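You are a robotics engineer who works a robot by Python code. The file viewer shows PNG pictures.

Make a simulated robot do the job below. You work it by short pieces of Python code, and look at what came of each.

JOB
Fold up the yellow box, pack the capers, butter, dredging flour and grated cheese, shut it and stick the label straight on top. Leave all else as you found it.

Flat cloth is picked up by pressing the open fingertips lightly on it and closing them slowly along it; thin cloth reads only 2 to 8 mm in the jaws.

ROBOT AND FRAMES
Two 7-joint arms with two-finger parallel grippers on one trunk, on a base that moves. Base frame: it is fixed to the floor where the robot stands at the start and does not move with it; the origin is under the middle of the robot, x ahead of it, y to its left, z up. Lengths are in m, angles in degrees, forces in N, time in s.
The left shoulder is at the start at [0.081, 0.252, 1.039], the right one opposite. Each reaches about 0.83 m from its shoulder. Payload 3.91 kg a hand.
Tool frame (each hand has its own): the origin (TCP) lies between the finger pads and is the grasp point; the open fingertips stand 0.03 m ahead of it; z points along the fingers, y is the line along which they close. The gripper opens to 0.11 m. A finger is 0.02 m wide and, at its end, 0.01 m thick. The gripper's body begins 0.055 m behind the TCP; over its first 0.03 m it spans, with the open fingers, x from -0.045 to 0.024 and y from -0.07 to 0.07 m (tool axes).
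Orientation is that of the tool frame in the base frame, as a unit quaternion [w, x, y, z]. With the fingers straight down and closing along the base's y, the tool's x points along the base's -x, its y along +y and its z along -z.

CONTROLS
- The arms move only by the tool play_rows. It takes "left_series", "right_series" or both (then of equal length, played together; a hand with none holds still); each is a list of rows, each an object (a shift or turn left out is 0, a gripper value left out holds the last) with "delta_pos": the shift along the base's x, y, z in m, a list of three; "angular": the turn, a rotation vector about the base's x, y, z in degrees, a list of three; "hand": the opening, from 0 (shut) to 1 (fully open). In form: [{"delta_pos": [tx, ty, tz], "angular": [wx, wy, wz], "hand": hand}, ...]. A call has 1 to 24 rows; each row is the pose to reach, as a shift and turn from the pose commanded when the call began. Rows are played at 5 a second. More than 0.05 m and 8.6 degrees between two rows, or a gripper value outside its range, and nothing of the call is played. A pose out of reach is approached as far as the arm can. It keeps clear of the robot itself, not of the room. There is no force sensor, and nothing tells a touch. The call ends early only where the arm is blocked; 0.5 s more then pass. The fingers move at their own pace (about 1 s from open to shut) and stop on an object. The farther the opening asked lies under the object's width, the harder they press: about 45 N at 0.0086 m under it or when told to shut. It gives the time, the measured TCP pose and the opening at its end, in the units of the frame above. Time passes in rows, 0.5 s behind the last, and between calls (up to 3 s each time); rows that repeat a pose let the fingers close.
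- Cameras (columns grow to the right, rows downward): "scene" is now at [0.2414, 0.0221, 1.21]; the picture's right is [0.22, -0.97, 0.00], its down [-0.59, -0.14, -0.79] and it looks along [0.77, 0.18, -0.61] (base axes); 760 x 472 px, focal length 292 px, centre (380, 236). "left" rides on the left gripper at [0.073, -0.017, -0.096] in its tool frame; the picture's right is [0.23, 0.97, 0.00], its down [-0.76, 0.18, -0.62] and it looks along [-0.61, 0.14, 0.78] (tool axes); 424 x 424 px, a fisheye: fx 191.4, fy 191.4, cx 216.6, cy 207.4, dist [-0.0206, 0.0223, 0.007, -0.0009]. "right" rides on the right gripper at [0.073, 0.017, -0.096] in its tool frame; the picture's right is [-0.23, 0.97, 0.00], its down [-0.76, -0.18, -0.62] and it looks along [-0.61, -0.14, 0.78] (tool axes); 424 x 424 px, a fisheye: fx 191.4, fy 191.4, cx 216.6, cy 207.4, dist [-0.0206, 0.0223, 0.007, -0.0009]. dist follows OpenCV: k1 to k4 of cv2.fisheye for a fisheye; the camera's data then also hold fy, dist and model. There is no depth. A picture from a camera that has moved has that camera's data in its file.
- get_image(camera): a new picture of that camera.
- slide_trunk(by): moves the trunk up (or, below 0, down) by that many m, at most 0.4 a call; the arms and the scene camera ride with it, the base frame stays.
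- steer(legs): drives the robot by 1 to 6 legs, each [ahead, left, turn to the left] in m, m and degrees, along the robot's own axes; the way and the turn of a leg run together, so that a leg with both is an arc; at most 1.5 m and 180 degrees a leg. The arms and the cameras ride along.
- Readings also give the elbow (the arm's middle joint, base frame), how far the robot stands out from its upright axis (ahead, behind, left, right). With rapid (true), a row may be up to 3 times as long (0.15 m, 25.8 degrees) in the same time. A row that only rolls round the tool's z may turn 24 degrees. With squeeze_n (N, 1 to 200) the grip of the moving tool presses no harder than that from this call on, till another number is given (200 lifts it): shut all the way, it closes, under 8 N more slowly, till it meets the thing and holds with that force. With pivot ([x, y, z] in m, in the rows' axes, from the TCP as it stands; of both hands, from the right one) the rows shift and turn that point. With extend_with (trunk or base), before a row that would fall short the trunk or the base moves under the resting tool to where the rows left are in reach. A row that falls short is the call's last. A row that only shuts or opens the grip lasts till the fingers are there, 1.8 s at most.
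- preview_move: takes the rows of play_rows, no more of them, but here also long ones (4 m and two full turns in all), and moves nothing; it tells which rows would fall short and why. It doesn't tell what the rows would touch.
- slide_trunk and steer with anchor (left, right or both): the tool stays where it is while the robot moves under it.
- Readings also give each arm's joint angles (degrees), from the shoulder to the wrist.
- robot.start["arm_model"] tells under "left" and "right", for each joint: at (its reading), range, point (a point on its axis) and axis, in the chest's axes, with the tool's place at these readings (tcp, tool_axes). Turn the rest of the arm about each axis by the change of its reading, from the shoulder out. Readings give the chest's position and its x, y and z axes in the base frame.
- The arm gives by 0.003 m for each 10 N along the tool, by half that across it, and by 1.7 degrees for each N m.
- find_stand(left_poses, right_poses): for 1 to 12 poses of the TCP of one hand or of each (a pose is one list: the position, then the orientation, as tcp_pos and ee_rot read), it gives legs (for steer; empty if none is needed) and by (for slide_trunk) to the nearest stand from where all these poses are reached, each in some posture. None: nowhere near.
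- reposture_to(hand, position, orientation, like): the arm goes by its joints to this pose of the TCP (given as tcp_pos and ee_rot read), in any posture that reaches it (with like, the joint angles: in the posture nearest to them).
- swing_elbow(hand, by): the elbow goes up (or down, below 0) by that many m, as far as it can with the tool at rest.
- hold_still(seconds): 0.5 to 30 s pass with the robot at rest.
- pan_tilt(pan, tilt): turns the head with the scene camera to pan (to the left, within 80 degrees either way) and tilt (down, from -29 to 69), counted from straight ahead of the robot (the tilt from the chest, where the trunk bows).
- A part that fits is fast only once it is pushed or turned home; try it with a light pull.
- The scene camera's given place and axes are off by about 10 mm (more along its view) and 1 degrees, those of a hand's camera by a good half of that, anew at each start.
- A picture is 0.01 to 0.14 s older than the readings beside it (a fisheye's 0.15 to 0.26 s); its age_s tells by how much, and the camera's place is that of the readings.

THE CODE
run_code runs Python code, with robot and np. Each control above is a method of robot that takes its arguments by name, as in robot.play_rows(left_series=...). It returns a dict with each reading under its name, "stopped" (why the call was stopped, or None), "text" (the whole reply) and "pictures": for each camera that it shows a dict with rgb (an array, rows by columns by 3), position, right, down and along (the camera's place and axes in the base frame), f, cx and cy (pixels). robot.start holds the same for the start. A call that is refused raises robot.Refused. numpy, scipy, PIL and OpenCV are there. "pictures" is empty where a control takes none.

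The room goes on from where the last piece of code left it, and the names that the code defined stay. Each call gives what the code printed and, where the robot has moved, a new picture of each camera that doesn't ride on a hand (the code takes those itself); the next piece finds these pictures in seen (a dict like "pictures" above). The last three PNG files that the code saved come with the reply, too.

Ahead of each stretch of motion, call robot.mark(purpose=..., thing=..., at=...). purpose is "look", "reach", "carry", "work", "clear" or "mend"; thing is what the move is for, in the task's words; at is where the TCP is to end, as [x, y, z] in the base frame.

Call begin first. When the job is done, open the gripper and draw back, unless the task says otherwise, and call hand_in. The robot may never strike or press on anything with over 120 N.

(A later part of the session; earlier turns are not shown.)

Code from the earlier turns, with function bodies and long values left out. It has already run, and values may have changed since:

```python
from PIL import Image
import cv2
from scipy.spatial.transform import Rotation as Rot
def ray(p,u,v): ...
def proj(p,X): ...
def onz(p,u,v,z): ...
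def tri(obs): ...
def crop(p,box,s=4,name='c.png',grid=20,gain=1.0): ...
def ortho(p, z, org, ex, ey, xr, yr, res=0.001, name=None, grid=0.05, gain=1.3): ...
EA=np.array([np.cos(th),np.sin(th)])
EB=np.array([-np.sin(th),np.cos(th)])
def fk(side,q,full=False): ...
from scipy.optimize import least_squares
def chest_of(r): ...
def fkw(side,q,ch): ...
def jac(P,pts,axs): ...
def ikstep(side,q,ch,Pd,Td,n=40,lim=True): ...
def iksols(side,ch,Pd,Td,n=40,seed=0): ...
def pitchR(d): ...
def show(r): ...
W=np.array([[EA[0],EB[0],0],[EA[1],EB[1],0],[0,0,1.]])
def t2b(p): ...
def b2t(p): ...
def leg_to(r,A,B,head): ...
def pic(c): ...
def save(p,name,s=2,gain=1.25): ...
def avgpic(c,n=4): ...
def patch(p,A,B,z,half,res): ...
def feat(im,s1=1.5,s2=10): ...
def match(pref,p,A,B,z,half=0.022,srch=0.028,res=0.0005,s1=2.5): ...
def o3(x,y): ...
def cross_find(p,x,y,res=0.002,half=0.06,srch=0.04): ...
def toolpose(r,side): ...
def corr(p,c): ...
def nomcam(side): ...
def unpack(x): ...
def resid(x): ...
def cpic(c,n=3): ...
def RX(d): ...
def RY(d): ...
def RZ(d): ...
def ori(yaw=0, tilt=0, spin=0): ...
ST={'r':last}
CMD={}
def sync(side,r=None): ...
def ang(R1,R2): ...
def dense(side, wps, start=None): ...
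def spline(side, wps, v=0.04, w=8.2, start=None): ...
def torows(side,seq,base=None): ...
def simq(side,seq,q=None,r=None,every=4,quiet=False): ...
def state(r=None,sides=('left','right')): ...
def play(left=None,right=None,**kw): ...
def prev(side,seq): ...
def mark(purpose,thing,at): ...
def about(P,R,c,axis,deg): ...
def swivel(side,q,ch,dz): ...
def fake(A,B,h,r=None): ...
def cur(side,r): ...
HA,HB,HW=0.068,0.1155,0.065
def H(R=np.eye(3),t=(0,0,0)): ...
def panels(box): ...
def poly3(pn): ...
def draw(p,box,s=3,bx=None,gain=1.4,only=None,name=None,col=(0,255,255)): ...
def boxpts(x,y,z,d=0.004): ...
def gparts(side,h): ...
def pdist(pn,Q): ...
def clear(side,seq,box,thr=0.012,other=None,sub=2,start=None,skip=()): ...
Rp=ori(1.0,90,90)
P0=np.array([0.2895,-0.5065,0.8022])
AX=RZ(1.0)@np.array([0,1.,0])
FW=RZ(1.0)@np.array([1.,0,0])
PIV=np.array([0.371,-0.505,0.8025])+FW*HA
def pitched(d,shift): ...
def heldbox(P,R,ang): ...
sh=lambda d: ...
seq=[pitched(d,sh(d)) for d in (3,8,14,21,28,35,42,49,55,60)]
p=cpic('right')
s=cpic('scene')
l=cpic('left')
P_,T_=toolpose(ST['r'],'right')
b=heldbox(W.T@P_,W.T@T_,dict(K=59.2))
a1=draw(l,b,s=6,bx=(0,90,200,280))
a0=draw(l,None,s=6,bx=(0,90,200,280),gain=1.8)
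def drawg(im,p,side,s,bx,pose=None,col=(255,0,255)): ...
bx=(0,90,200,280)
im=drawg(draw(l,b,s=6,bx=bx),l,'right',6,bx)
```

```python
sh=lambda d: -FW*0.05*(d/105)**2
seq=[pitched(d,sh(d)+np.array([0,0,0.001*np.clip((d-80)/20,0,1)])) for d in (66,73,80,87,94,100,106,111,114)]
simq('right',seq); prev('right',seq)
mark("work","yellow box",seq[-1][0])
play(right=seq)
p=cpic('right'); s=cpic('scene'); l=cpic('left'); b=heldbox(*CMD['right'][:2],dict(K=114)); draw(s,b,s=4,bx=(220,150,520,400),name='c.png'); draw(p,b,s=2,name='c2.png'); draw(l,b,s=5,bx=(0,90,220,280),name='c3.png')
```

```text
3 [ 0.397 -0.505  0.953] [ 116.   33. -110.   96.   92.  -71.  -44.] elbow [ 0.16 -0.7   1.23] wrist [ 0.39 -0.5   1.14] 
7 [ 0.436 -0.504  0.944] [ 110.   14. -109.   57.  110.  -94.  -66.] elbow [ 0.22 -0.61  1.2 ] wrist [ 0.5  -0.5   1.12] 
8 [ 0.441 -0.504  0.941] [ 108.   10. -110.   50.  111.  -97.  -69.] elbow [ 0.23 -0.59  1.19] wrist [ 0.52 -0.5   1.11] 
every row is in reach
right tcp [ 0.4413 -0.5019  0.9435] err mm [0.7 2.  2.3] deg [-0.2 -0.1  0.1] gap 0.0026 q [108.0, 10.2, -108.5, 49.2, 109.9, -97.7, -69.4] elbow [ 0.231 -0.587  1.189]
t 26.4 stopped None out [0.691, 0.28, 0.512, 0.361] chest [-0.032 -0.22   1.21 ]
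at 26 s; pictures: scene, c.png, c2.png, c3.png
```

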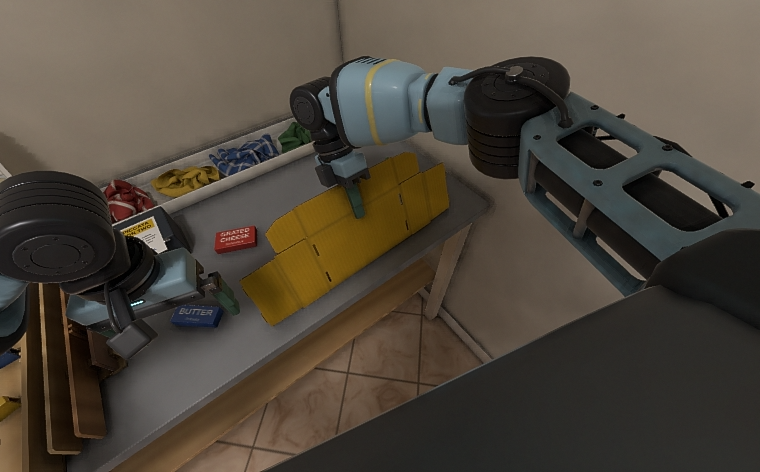

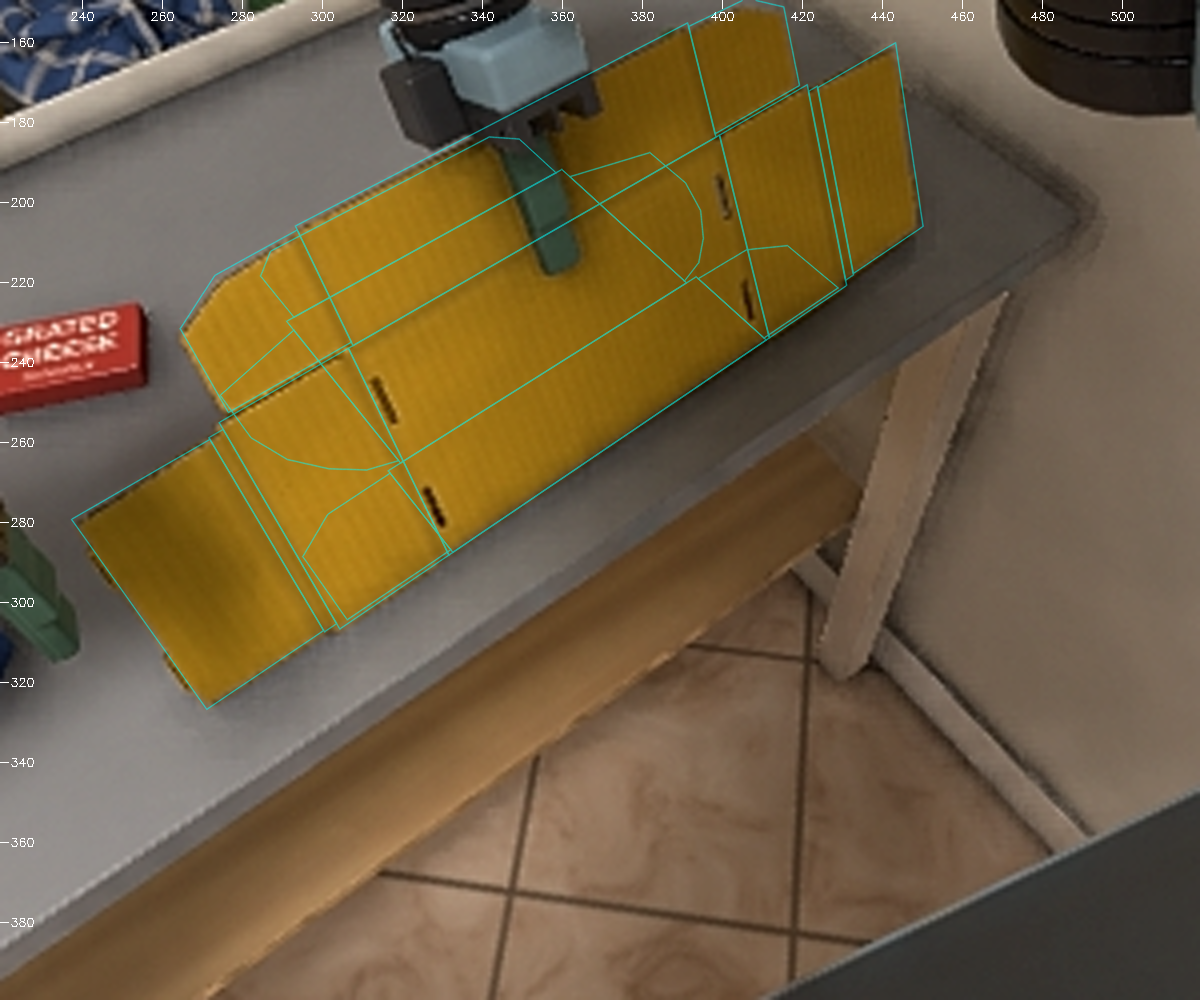

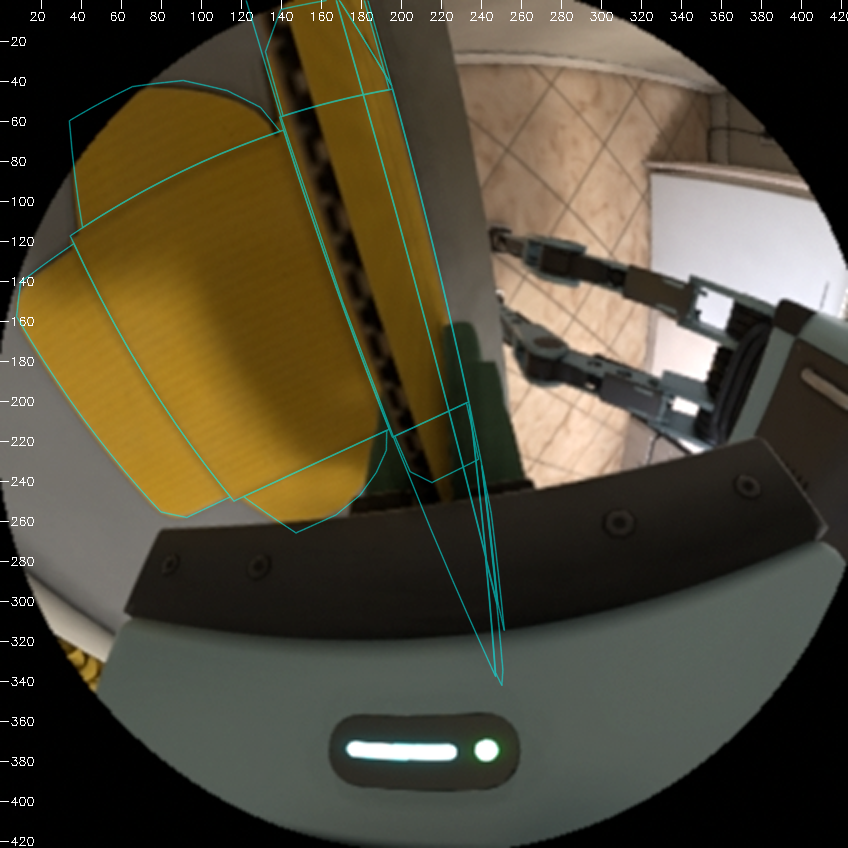

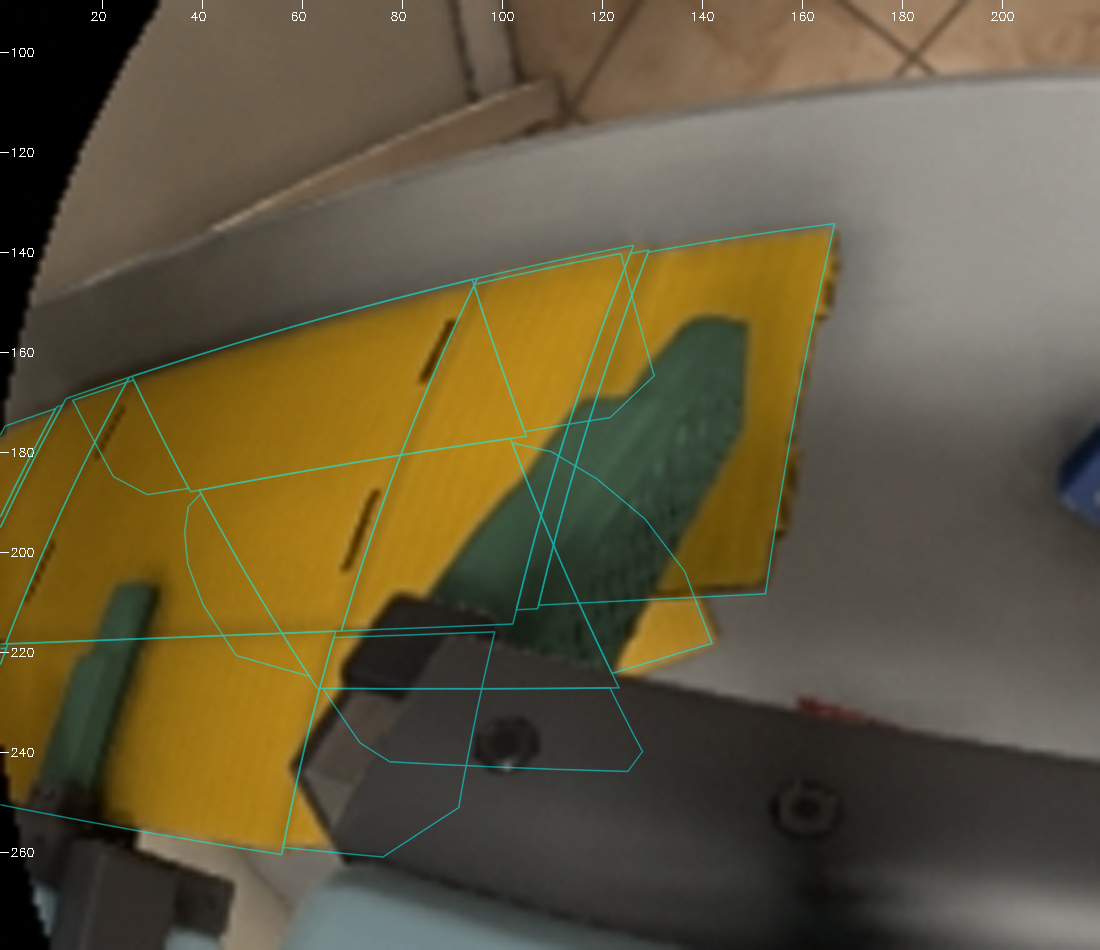

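```python
S114=sh(114)+np.array([0,0,0.002])
seq=[pitched(d,S114+FW*0.02*((114-d)/54)**2) for d in (110,103,95,87,79,71,64,60)]
mark("work","yellow box",seq[-1][0])
play(right=seq)
p=cpic('right'); s=cpic('scene'); l=cpic('left'); b=heldbox(*CMD['right'][:2],dict(K=90)); draw(s,b,s=4,bx=(220,130,520,380),name='c.png'); draw(p,b,s=2,name='c2.png'); draw(l,b,s=5,bx=(0,90,220,280),name='c3.png')
```

```text
right tcp [ 0.3261 -0.5046  0.9356] err mm [1.  1.3 0.8] deg [ 0.2  0.4 -0.2] gap 0.0027 q [113.9, 49.0, -116.7, 128.8, 46.6, -60.3, -11.8] elbow [ 0.086 -0.756  1.21 ]
t 28.5 stopped None out [0.471, 0.28, 0.512, 0.56] chest [-0.031 -0.22   1.21 ]
at 28 s; pictures: scene, c.png, c2.png, c3.png
```

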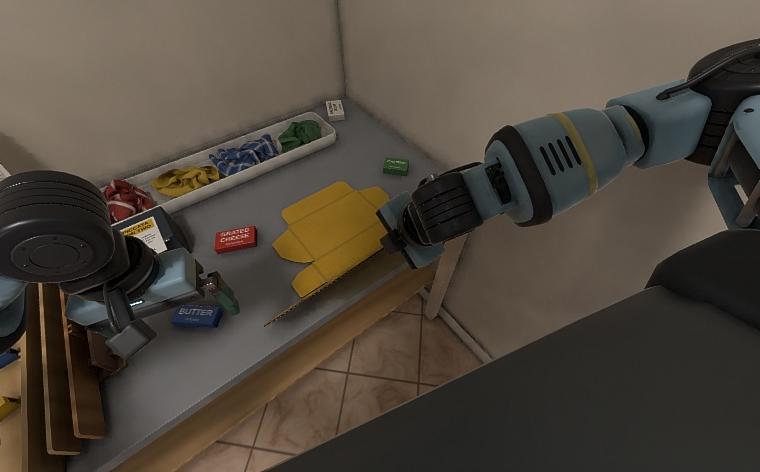

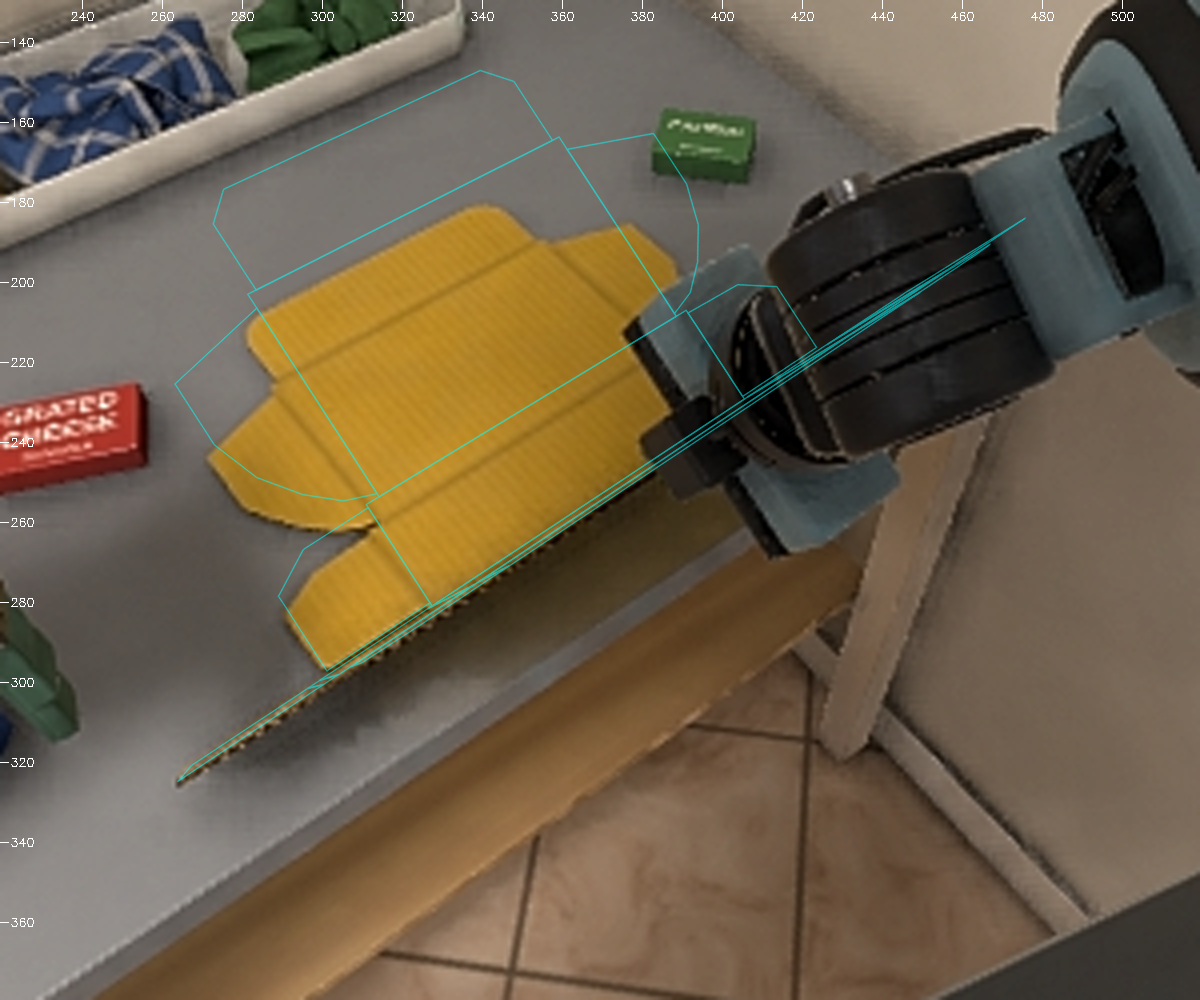

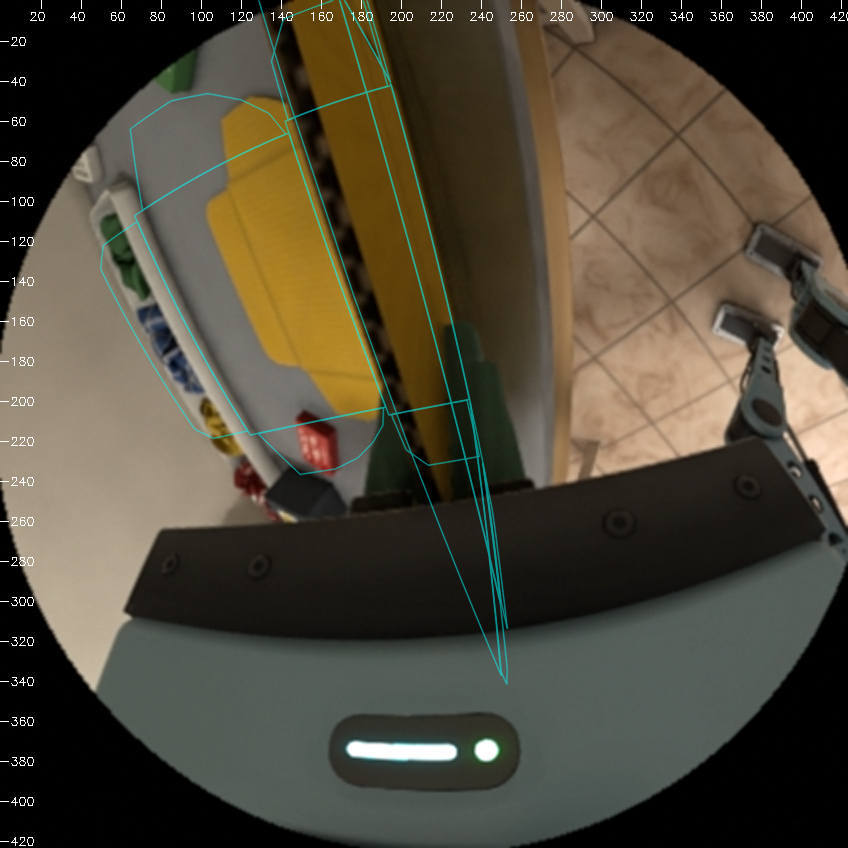

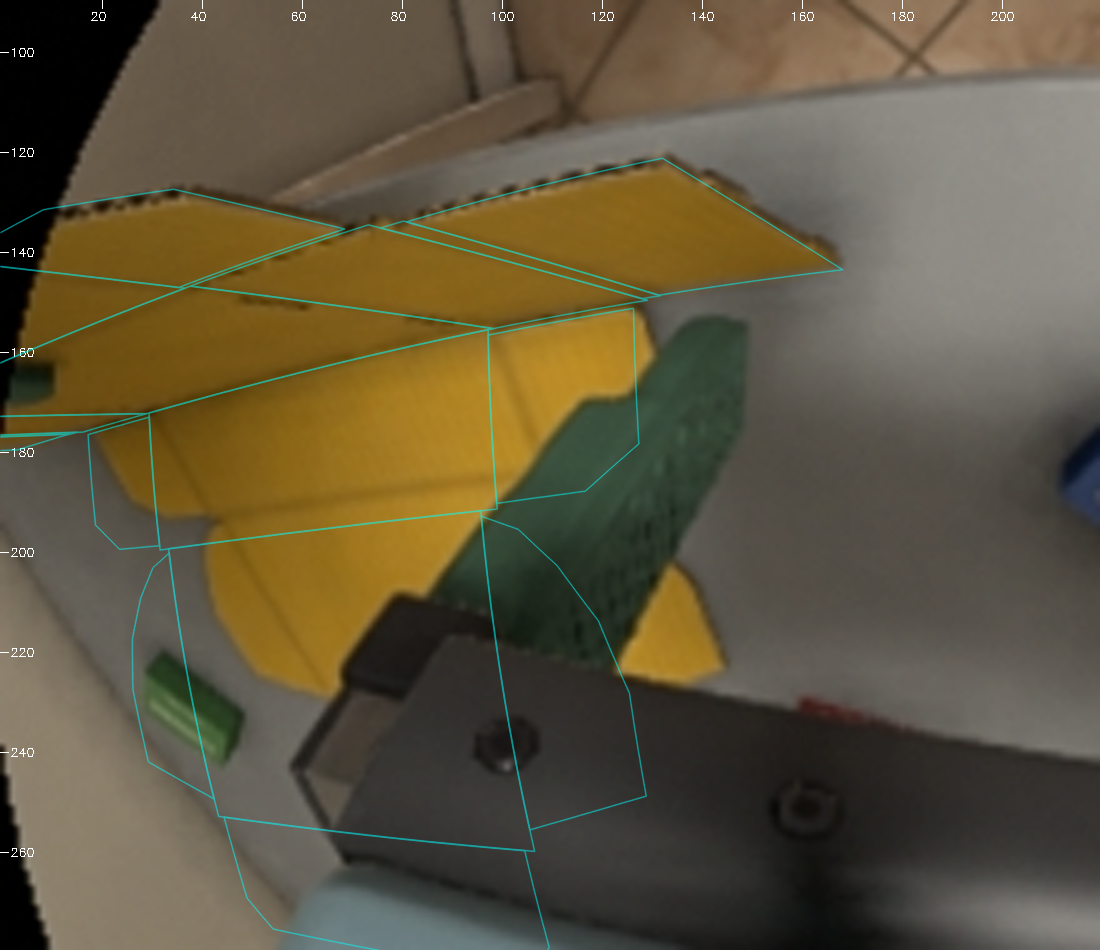

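```python
S60=S114+FW*0.02
seq=[pitched(d,S60+FW*0.02*((60-d)/35)) for d in (55,48,40,32,25)]
mark("work","yellow box",seq[-1][0])
play(right=seq)
p=cpic('right'); s=cpic('scene'); l=cpic('left'); b=heldbox(*CMD['right'][:2],dict(K=25)); draw(s,b,s=4,bx=(220,130,520,380),name='c.png'); draw(p,b,s=2,name='c2.png'); draw(l,b,s=5,bx=(0,90,220,280),name='c3.png')
```

```text
right tcp [ 0.2853 -0.5049  0.8688] err mm [0.8 1.7 0.4] deg [-0.2  0.3  0.2] gap 0.0027 q [83.8, 54.9, -120.8, 130.9, -30.3, -66.8, 17.3] elbow [ 0.03  -0.766  1.1  ]
t 30.0 stopped None out [0.45, 0.28, 0.512, 0.583] chest [-0.031 -0.22   1.21 ]
at 30 s; pictures: scene, c.png, c2.png, c3.png
```

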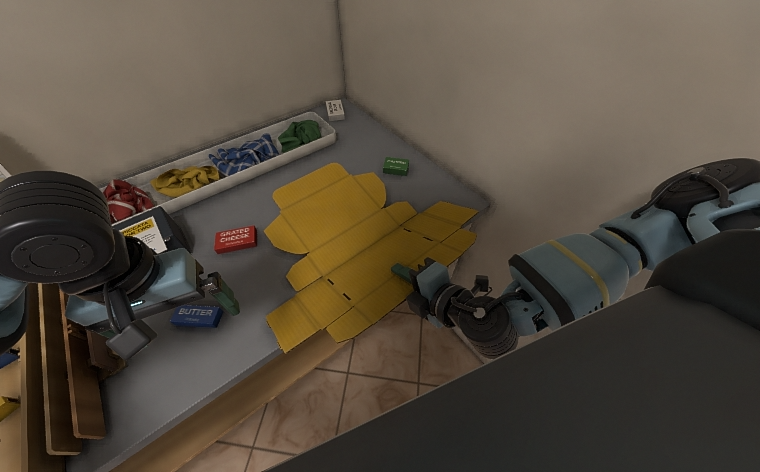

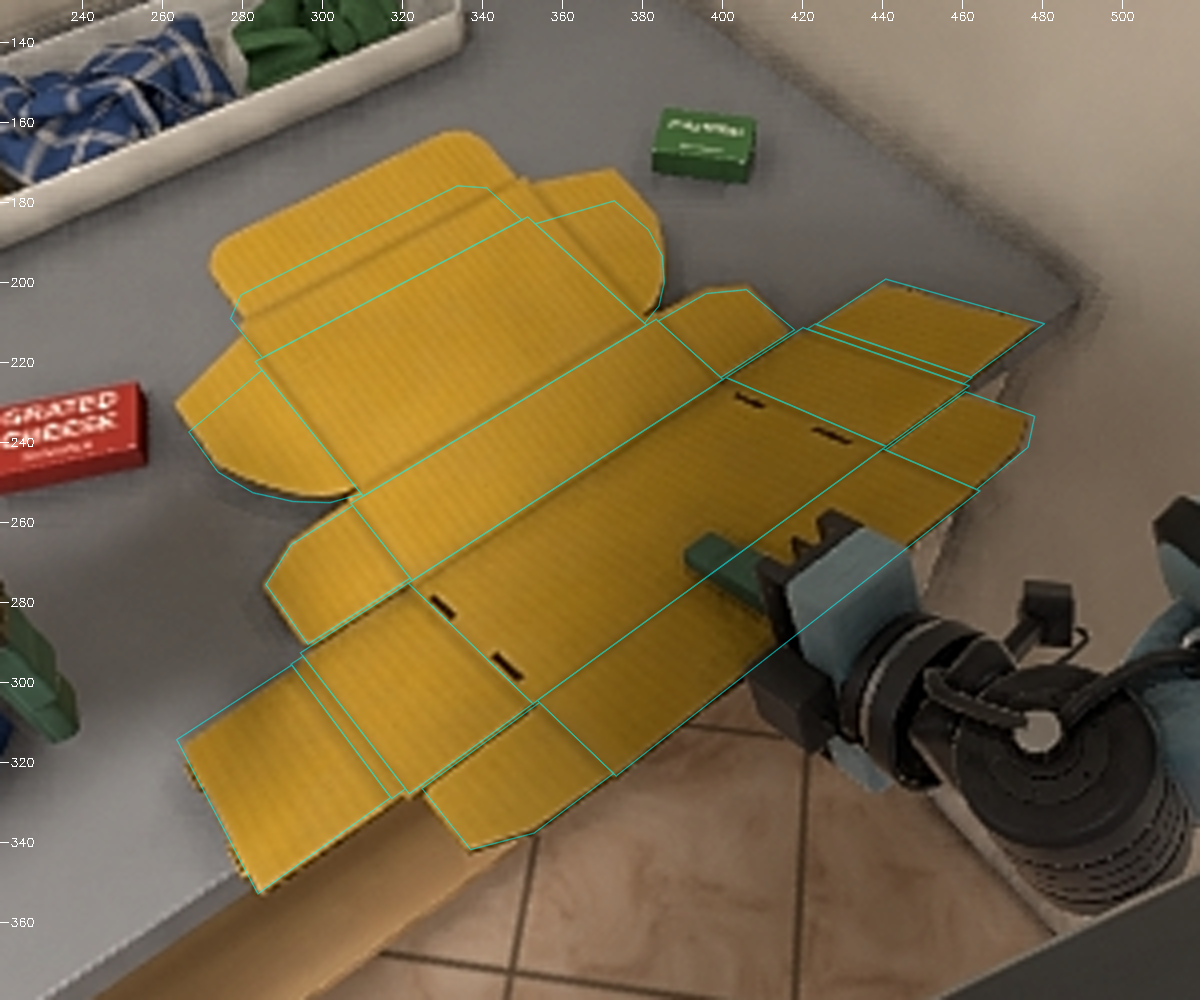

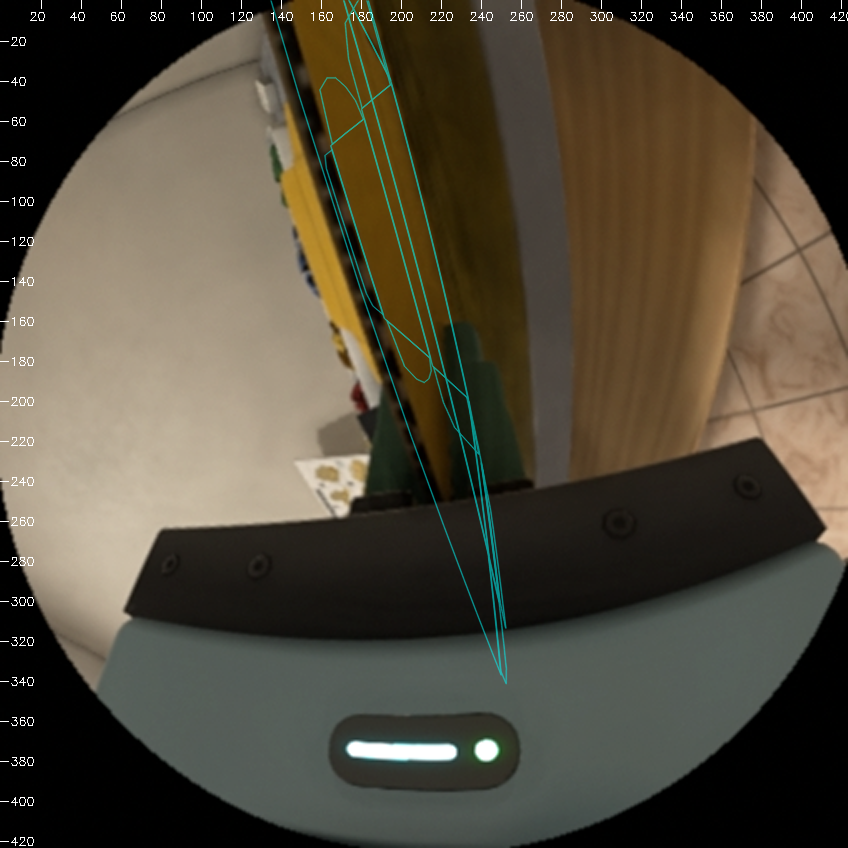

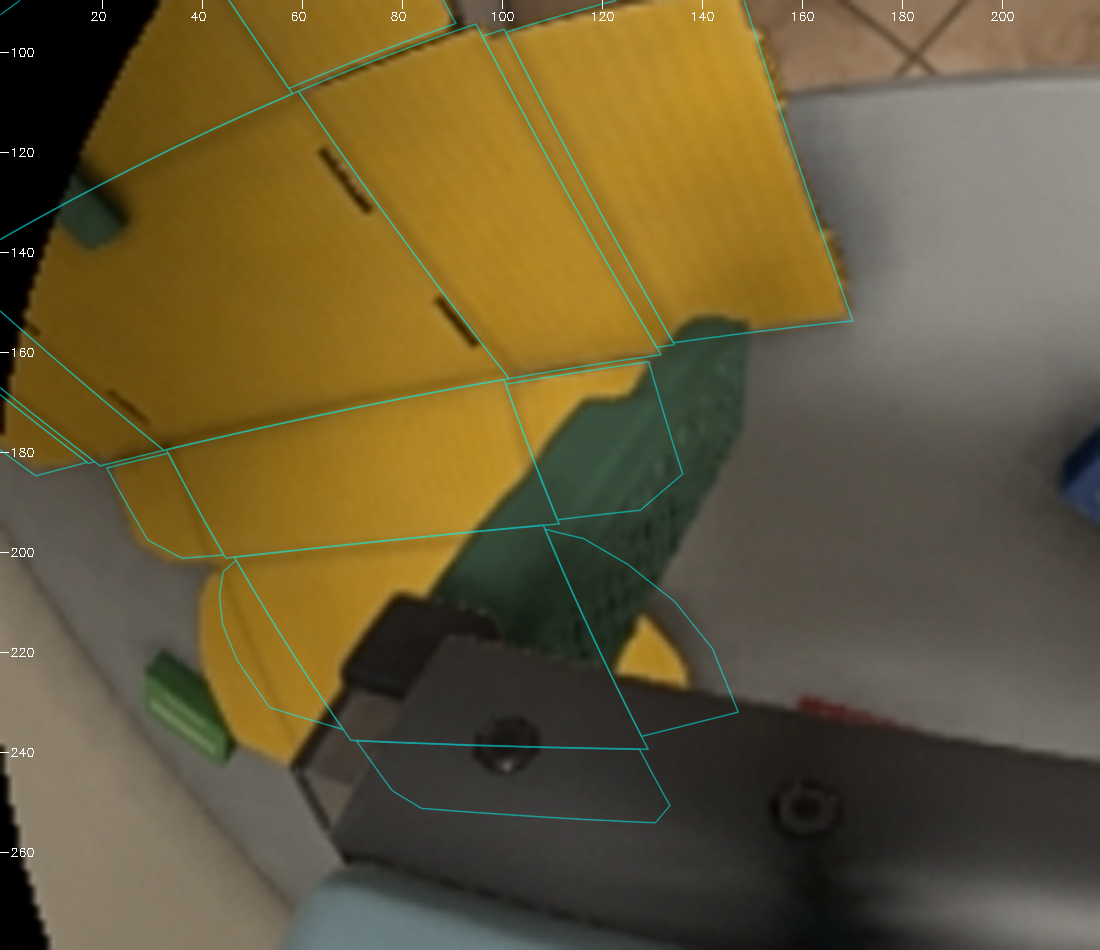

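```python
def setp(box,names,x):
    b=dict(box); b['ang']=dict(box.get('ang',{})); b['c']=np.array(box['c'],float).copy()
    for n,v in zip(names,x):
        if n in ('a','b','z'): b['c']['abz'.index(n)]=v/1000
        elif n in ('yaw','pitch','roll'): b[n]=v
        else: b['ang'][n]=v
    return b
def getp(box,names): return [box['c']['abz'.index(n)]*1000 if n in ('a','b','z') else box.get(n,0) if n in ('yaw','pitch','roll') else box.get('ang',{}).get(n,0) for n in names]
def fitpts(box,names,obs):
    def f(x):
        pn=panels(setp(box,names,x))
        return np.concatenate([proj(p,t2b(poly3(pn[k])[i]))[0]-np.array(uv) for p,k,i,uv in obs])
    so=least_squares(f,getp(box,names),loss='soft_l1'); print(dict(zip(names,np.round(so.x,1))),'rms',np.sqrt(np.mean(so.fun**2)).round(2)); return setp(box,names,so.x)
def masks(p):
    im=p['rgb'].astype(np.float32); R,G,B=im[...,0],im[...,1],im[...,2]
    y=np.clip(((R-B)/(R+8)-0.38)/0.22,0,1)*(R>G*1.05)*(G>R*0.52)*(R>22)
    unk=((y<0.5)&((im.max(2)<55)|(B>R*1.08)|(G>R*1.1))).astype(np.uint8)
    return y.astype(np.float32),1-cv2.dilate(unk,np.ones((3,3),np.uint8))
def sil(p,box,ss=3):
    h,w=p['rgb'].shape[:2]; m=np.zeros((h*ss,w*ss),np.uint8)
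    for k,pn in panels(box).items():
        Q=poly3(pn); Q=np.vstack([np.linspace(Q[i],Q[(i+1)%len(Q)],7)[:-1] for i in range(len(Q))])
        for dz in (-0.0015,0.0015):
            uv=(proj(p,(Q+dz*pn[0][:3,2])@W.T)+0.5)*ss-0.5
            if np.abs(uv).max()<2e4: cv2.fillPoly(m,[(uv*8).astype(np.int32)],255,cv2.LINE_8,3)
    return cv2.resize(m,(w,h),interpolation=cv2.INTER_AREA).astype(np.float32)/255
def fitsil(box,names,ps,rounds=(8,4,2,1,0.5)):
    ms=[masks(p) for p in ps]
    def cost(x):
        b=setp(box,names,x); return sum((np.abs(sil(p,b)-y)*v).sum() for p,(y,v) in zip(ps,ms))
    x=np.array(getp(box,names),float); c=cost(x)
    for st in rounds:
        for it in range(6):
            imp=False
            dirs=[np.eye(len(x))[i]*(0.3 if names[i] in ('yaw','pitch','roll') else 0.5 if names[i] in 'abz' else 1) for i in range(len(x))]
            for u,v in (('K','L'),('L','T'),('SL','PL'),('SR','PR')):
                if u in names and v in names: dirs.append(np.eye(len(x))[names.index(u)]-1.3*np.eye(len(x))[names.index(v)])
            for d in dirs:
                for sg in (1,-1):
                    while True:
                        c2=cost(x+sg*st*d)
                        if c2<c-0.05: x=x+sg*st*d; c=c2; imp=True
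                        else: break
            if not imp: break
    print(dict(zip(names,[float(v) for v in np.round(x,1)])),'cost',round(float(c))); return setp(box,names,x)
b['ang'].update(K=35)
b=fitsil(b,['K','L','T','pitch','a','z'],[s,l])
draw(s,b,s=4,bx=(220,130,520,380),name='c.png'); draw(l,b,s=5,bx=(0,90,220,280),name='c3.png')
```

```text
{'K': 36.5, 'L': -0.5, 'T': 5.5, 'pitch': 25.0, 'a': 359.3, 'z': 829.0} cost 18272
at 30 s; pictures: c.png, c3.png
```

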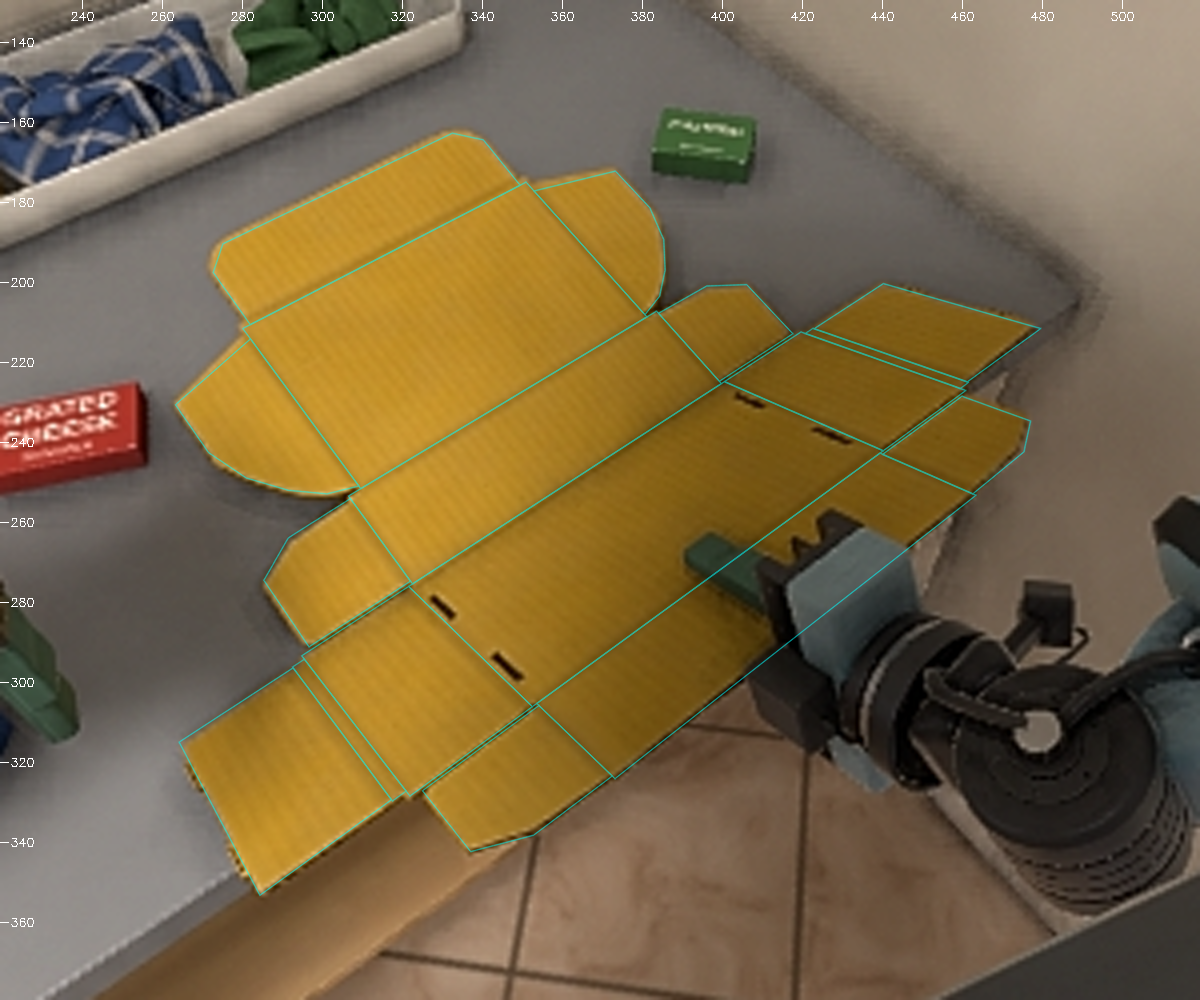

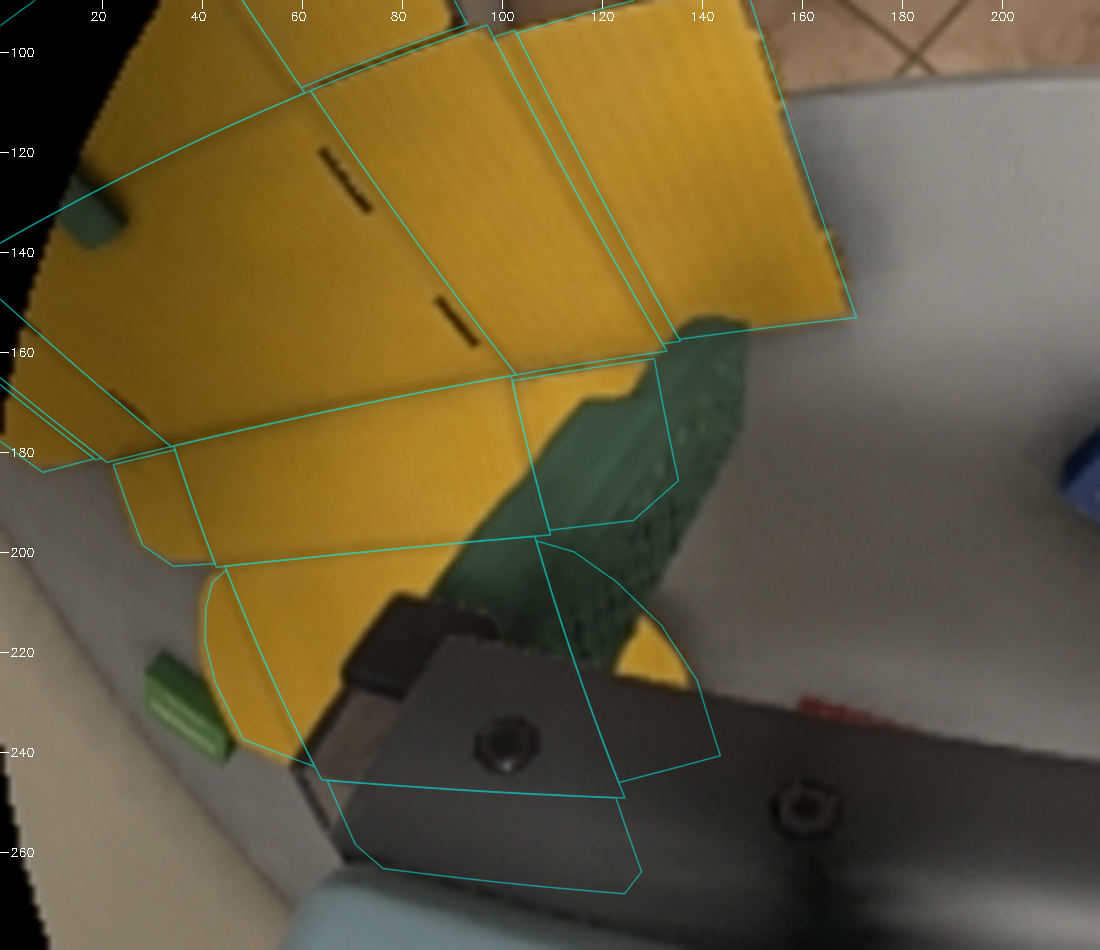

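```python
S25=S60+FW*0.02
SF=np.array([-0.003,0.045,0.0])
seq=[pitched(d,S25*(1-u)+SF*u+np.array([0,0,0.002*np.sin(np.pi*u)])) for d,u in ((21,0.12),(15,0.4),(9,0.7),(4,0.92),(1,1),(0,1))]
mark("carry","yellow box",seq[-1][0])
play(right=seq)
p=cpic('right'); s=cpic('scene'); l=cpic('left'); b=heldbox(*CMD['right'][:2],dict(K=42))
b=fitsil(b,['K','L','T','yaw','a','b'],[s,l]); BOX=b
draw(s,b,s=4,bx=(200,130,500,380),name='c.png'); draw(l,b,s=5,bx=(0,70,220,260),name='c3.png')
```

```text
right tcp [ 0.2868 -0.459   0.8029] err mm [0.3 2.5 0.7] deg [-0.  -0.1  0.1] gap 0.0026 q [64.8, 38.2, -120.3, 104.8, -65.8, -83.0, 34.9] elbow [ 0.049 -0.695  0.998]
t 31.6 stopped None out [0.449, 0.28, 0.512, 0.515] chest [-0.031 -0.22   1.21 ]
{'K': 36.0, 'L': -1.6, 'T': 9.2, 'yaw': 1.0, 'a': 367.0, 'b': -458.5} cost 17351
at 32 s; pictures: scene, c.png, c3.png
```

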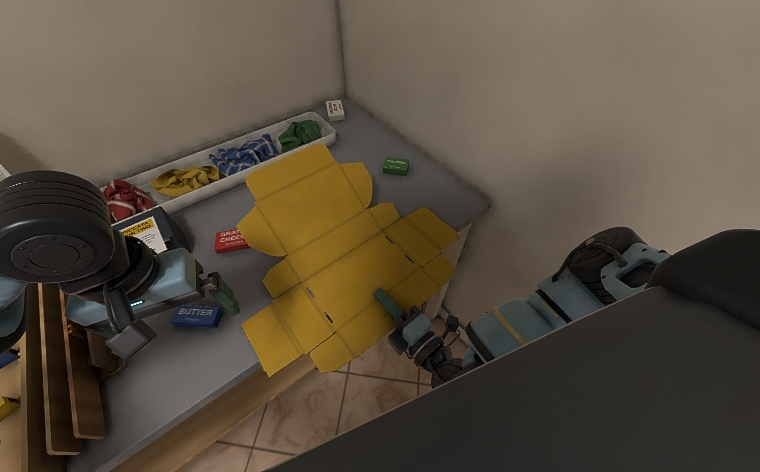

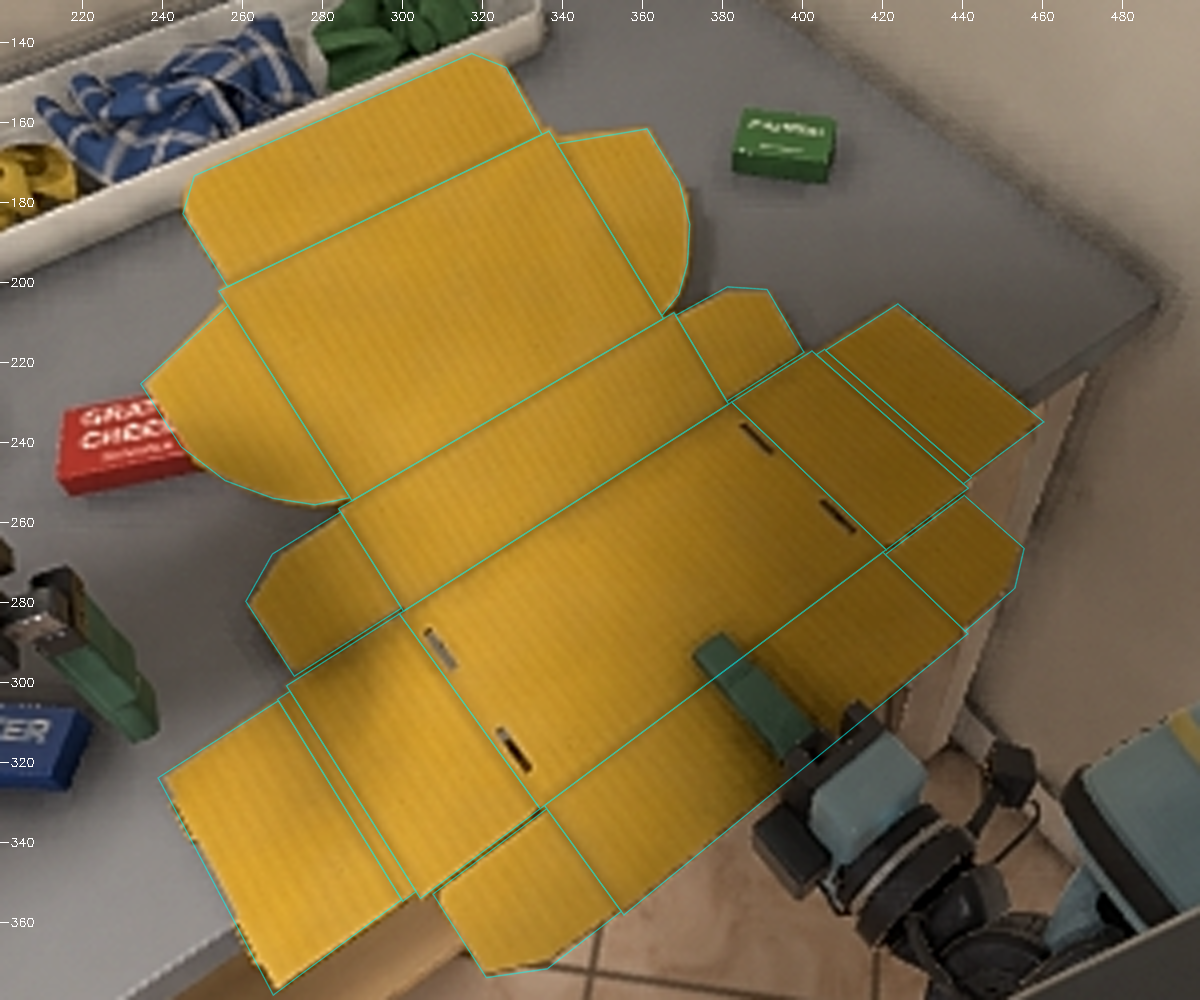

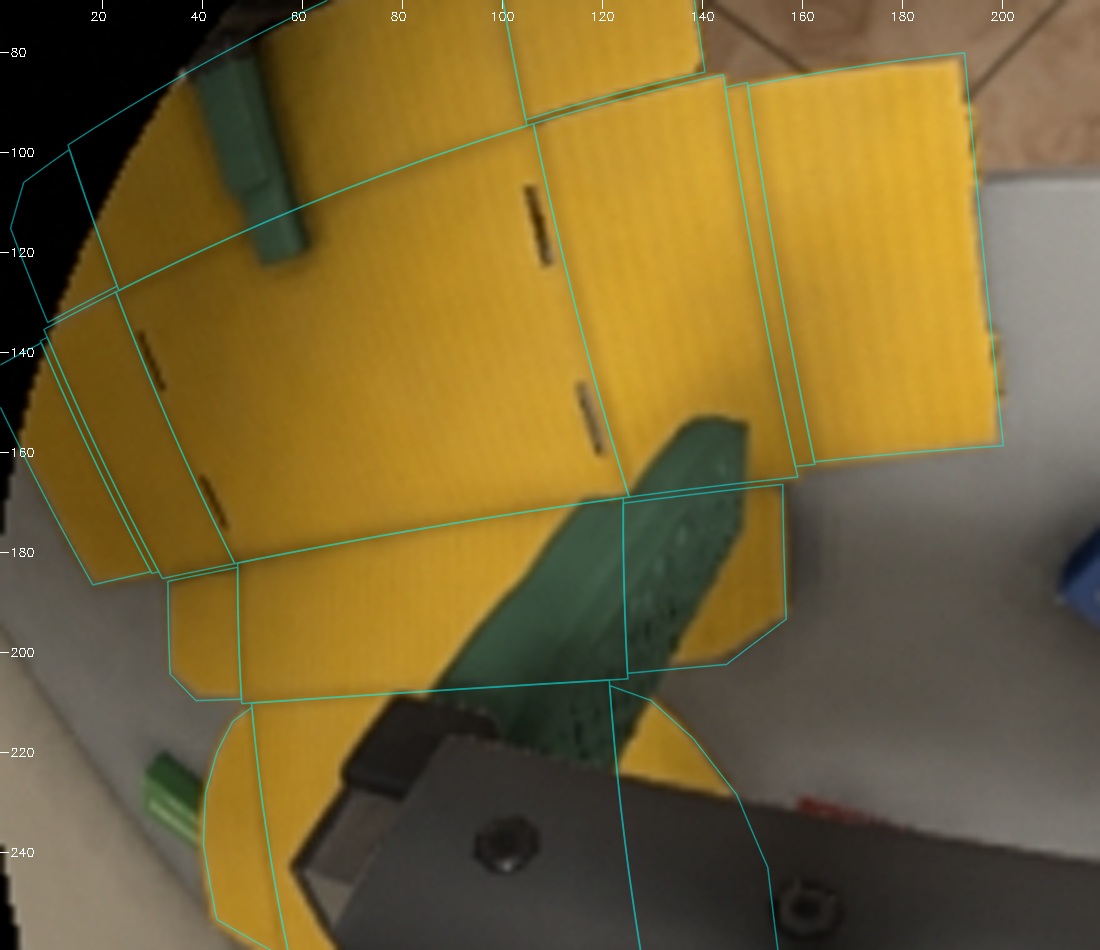

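```python
BOX['c'][2]=0.802; BOX['ang']=dict(K=36,T=5)
def bp(a,b_,z,box=None):
    box=box or BOX; return box['c']+RZ(box['yaw'])@np.array([a,b_,z])
PF=bp(-HA,0,0.0005); G0=bp(-HA-0.058,0,0.0003)
sq1=[(CMD['right'][0],Rp,0.14)]+dense('right',[(G0,Rp,0.14,0.02)],start=(CMD['right'][0],Rp,0.14))+[(G0,Rp,0.0)]
degs=[3,9,16,24,32,40,48,56,64,72,80,88,96,104,112,120,127,133,137]
sq2=[about(G0,Rp,PF,AX,d)+(0.0,) for d in degs]
clear('right',sq2,[setp(BOX,['F'],[d]) for d in degs],skip=('F',),start=sq1[-1],thr=0.015)
simq('right',sq1+sq2); prev('right',sq1+sq2)
```

```text
17 [ 0.338 -0.459  0.845] f-:base 14
18 [ 0.341 -0.459  0.842] f-:base 12
3 [ 0.241 -0.461  0.802] [  62.   41. -123.  109.  -70.  -87.   33.] elbow [ 0.03 -0.7   0.99] wrist [ 0.05 -0.46  0.8 ] 
7 [ 0.243 -0.461  0.818] [  68.   46. -122.  122.  -52.  -79.   23.] elbow [ 0.03 -0.73  1.03] wrist [ 0.06 -0.46  0.87] 
11 [ 0.26  -0.46   0.845] [  85.   47. -115.  134.    3.  -72.    4.] elbow [ 0.07 -0.75  1.09] wrist [ 0.13 -0.46  0.99] 
15 [ 0.289 -0.46   0.86 ] [ 101.   39. -111.  120.   61.  -68.  -17.] elbow [ 0.13 -0.72  1.15] wrist [ 0.26 -0.46  1.05] 
19 [ 0.321 -0.459  0.856] [ 101.   24. -108.   88.   99.  -83.  -45.] elbow [ 0.19 -0.66  1.15] wrist [ 0.39 -0.46  1.03] 
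23 [ 0.341 -0.459  0.842] [  94.    7. -110.   49.  113. -106.  -64.] elbow [ 0.22 -0.56  1.11] wrist [ 0.48 -0.46  0.97] 
every row is in reach
at 32 s; pictures: scene
```

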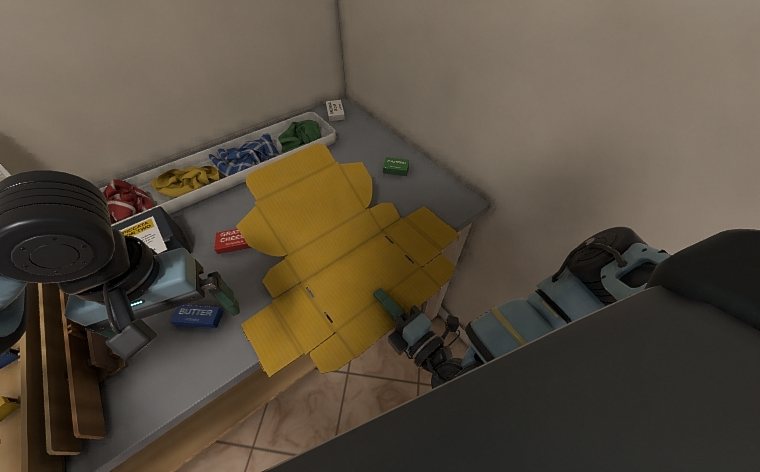

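```python
mark("work","yellow box",sq2[-1][0])
play(right=sq1+sq2)
p=cpic('right'); s=cpic('scene'); l=cpic('left'); b=setp(BOX,['F'],[137])
draw(s,b,s=4,bx=(200,130,500,380),name='c.png'); draw(l,b,s=5,bx=(0,70,220,260),name='c3.png')
```

```text
right tcp [ 0.3425 -0.4562  0.8447] err mm [1.2 2.7 2.5] deg [ 0.3 -0.2 -0.2] gap 0.0026 q [93.0, 6.8, -107.6, 48.8, 111.6, -107.0, -63.8] elbow [ 0.224 -0.564  1.104]
t 37.6 stopped None out [0.644, 0.28, 0.512, 0.341] chest [-0.033 -0.218  1.211]
at 38 s; pictures: scene, c.png, c3.png
```

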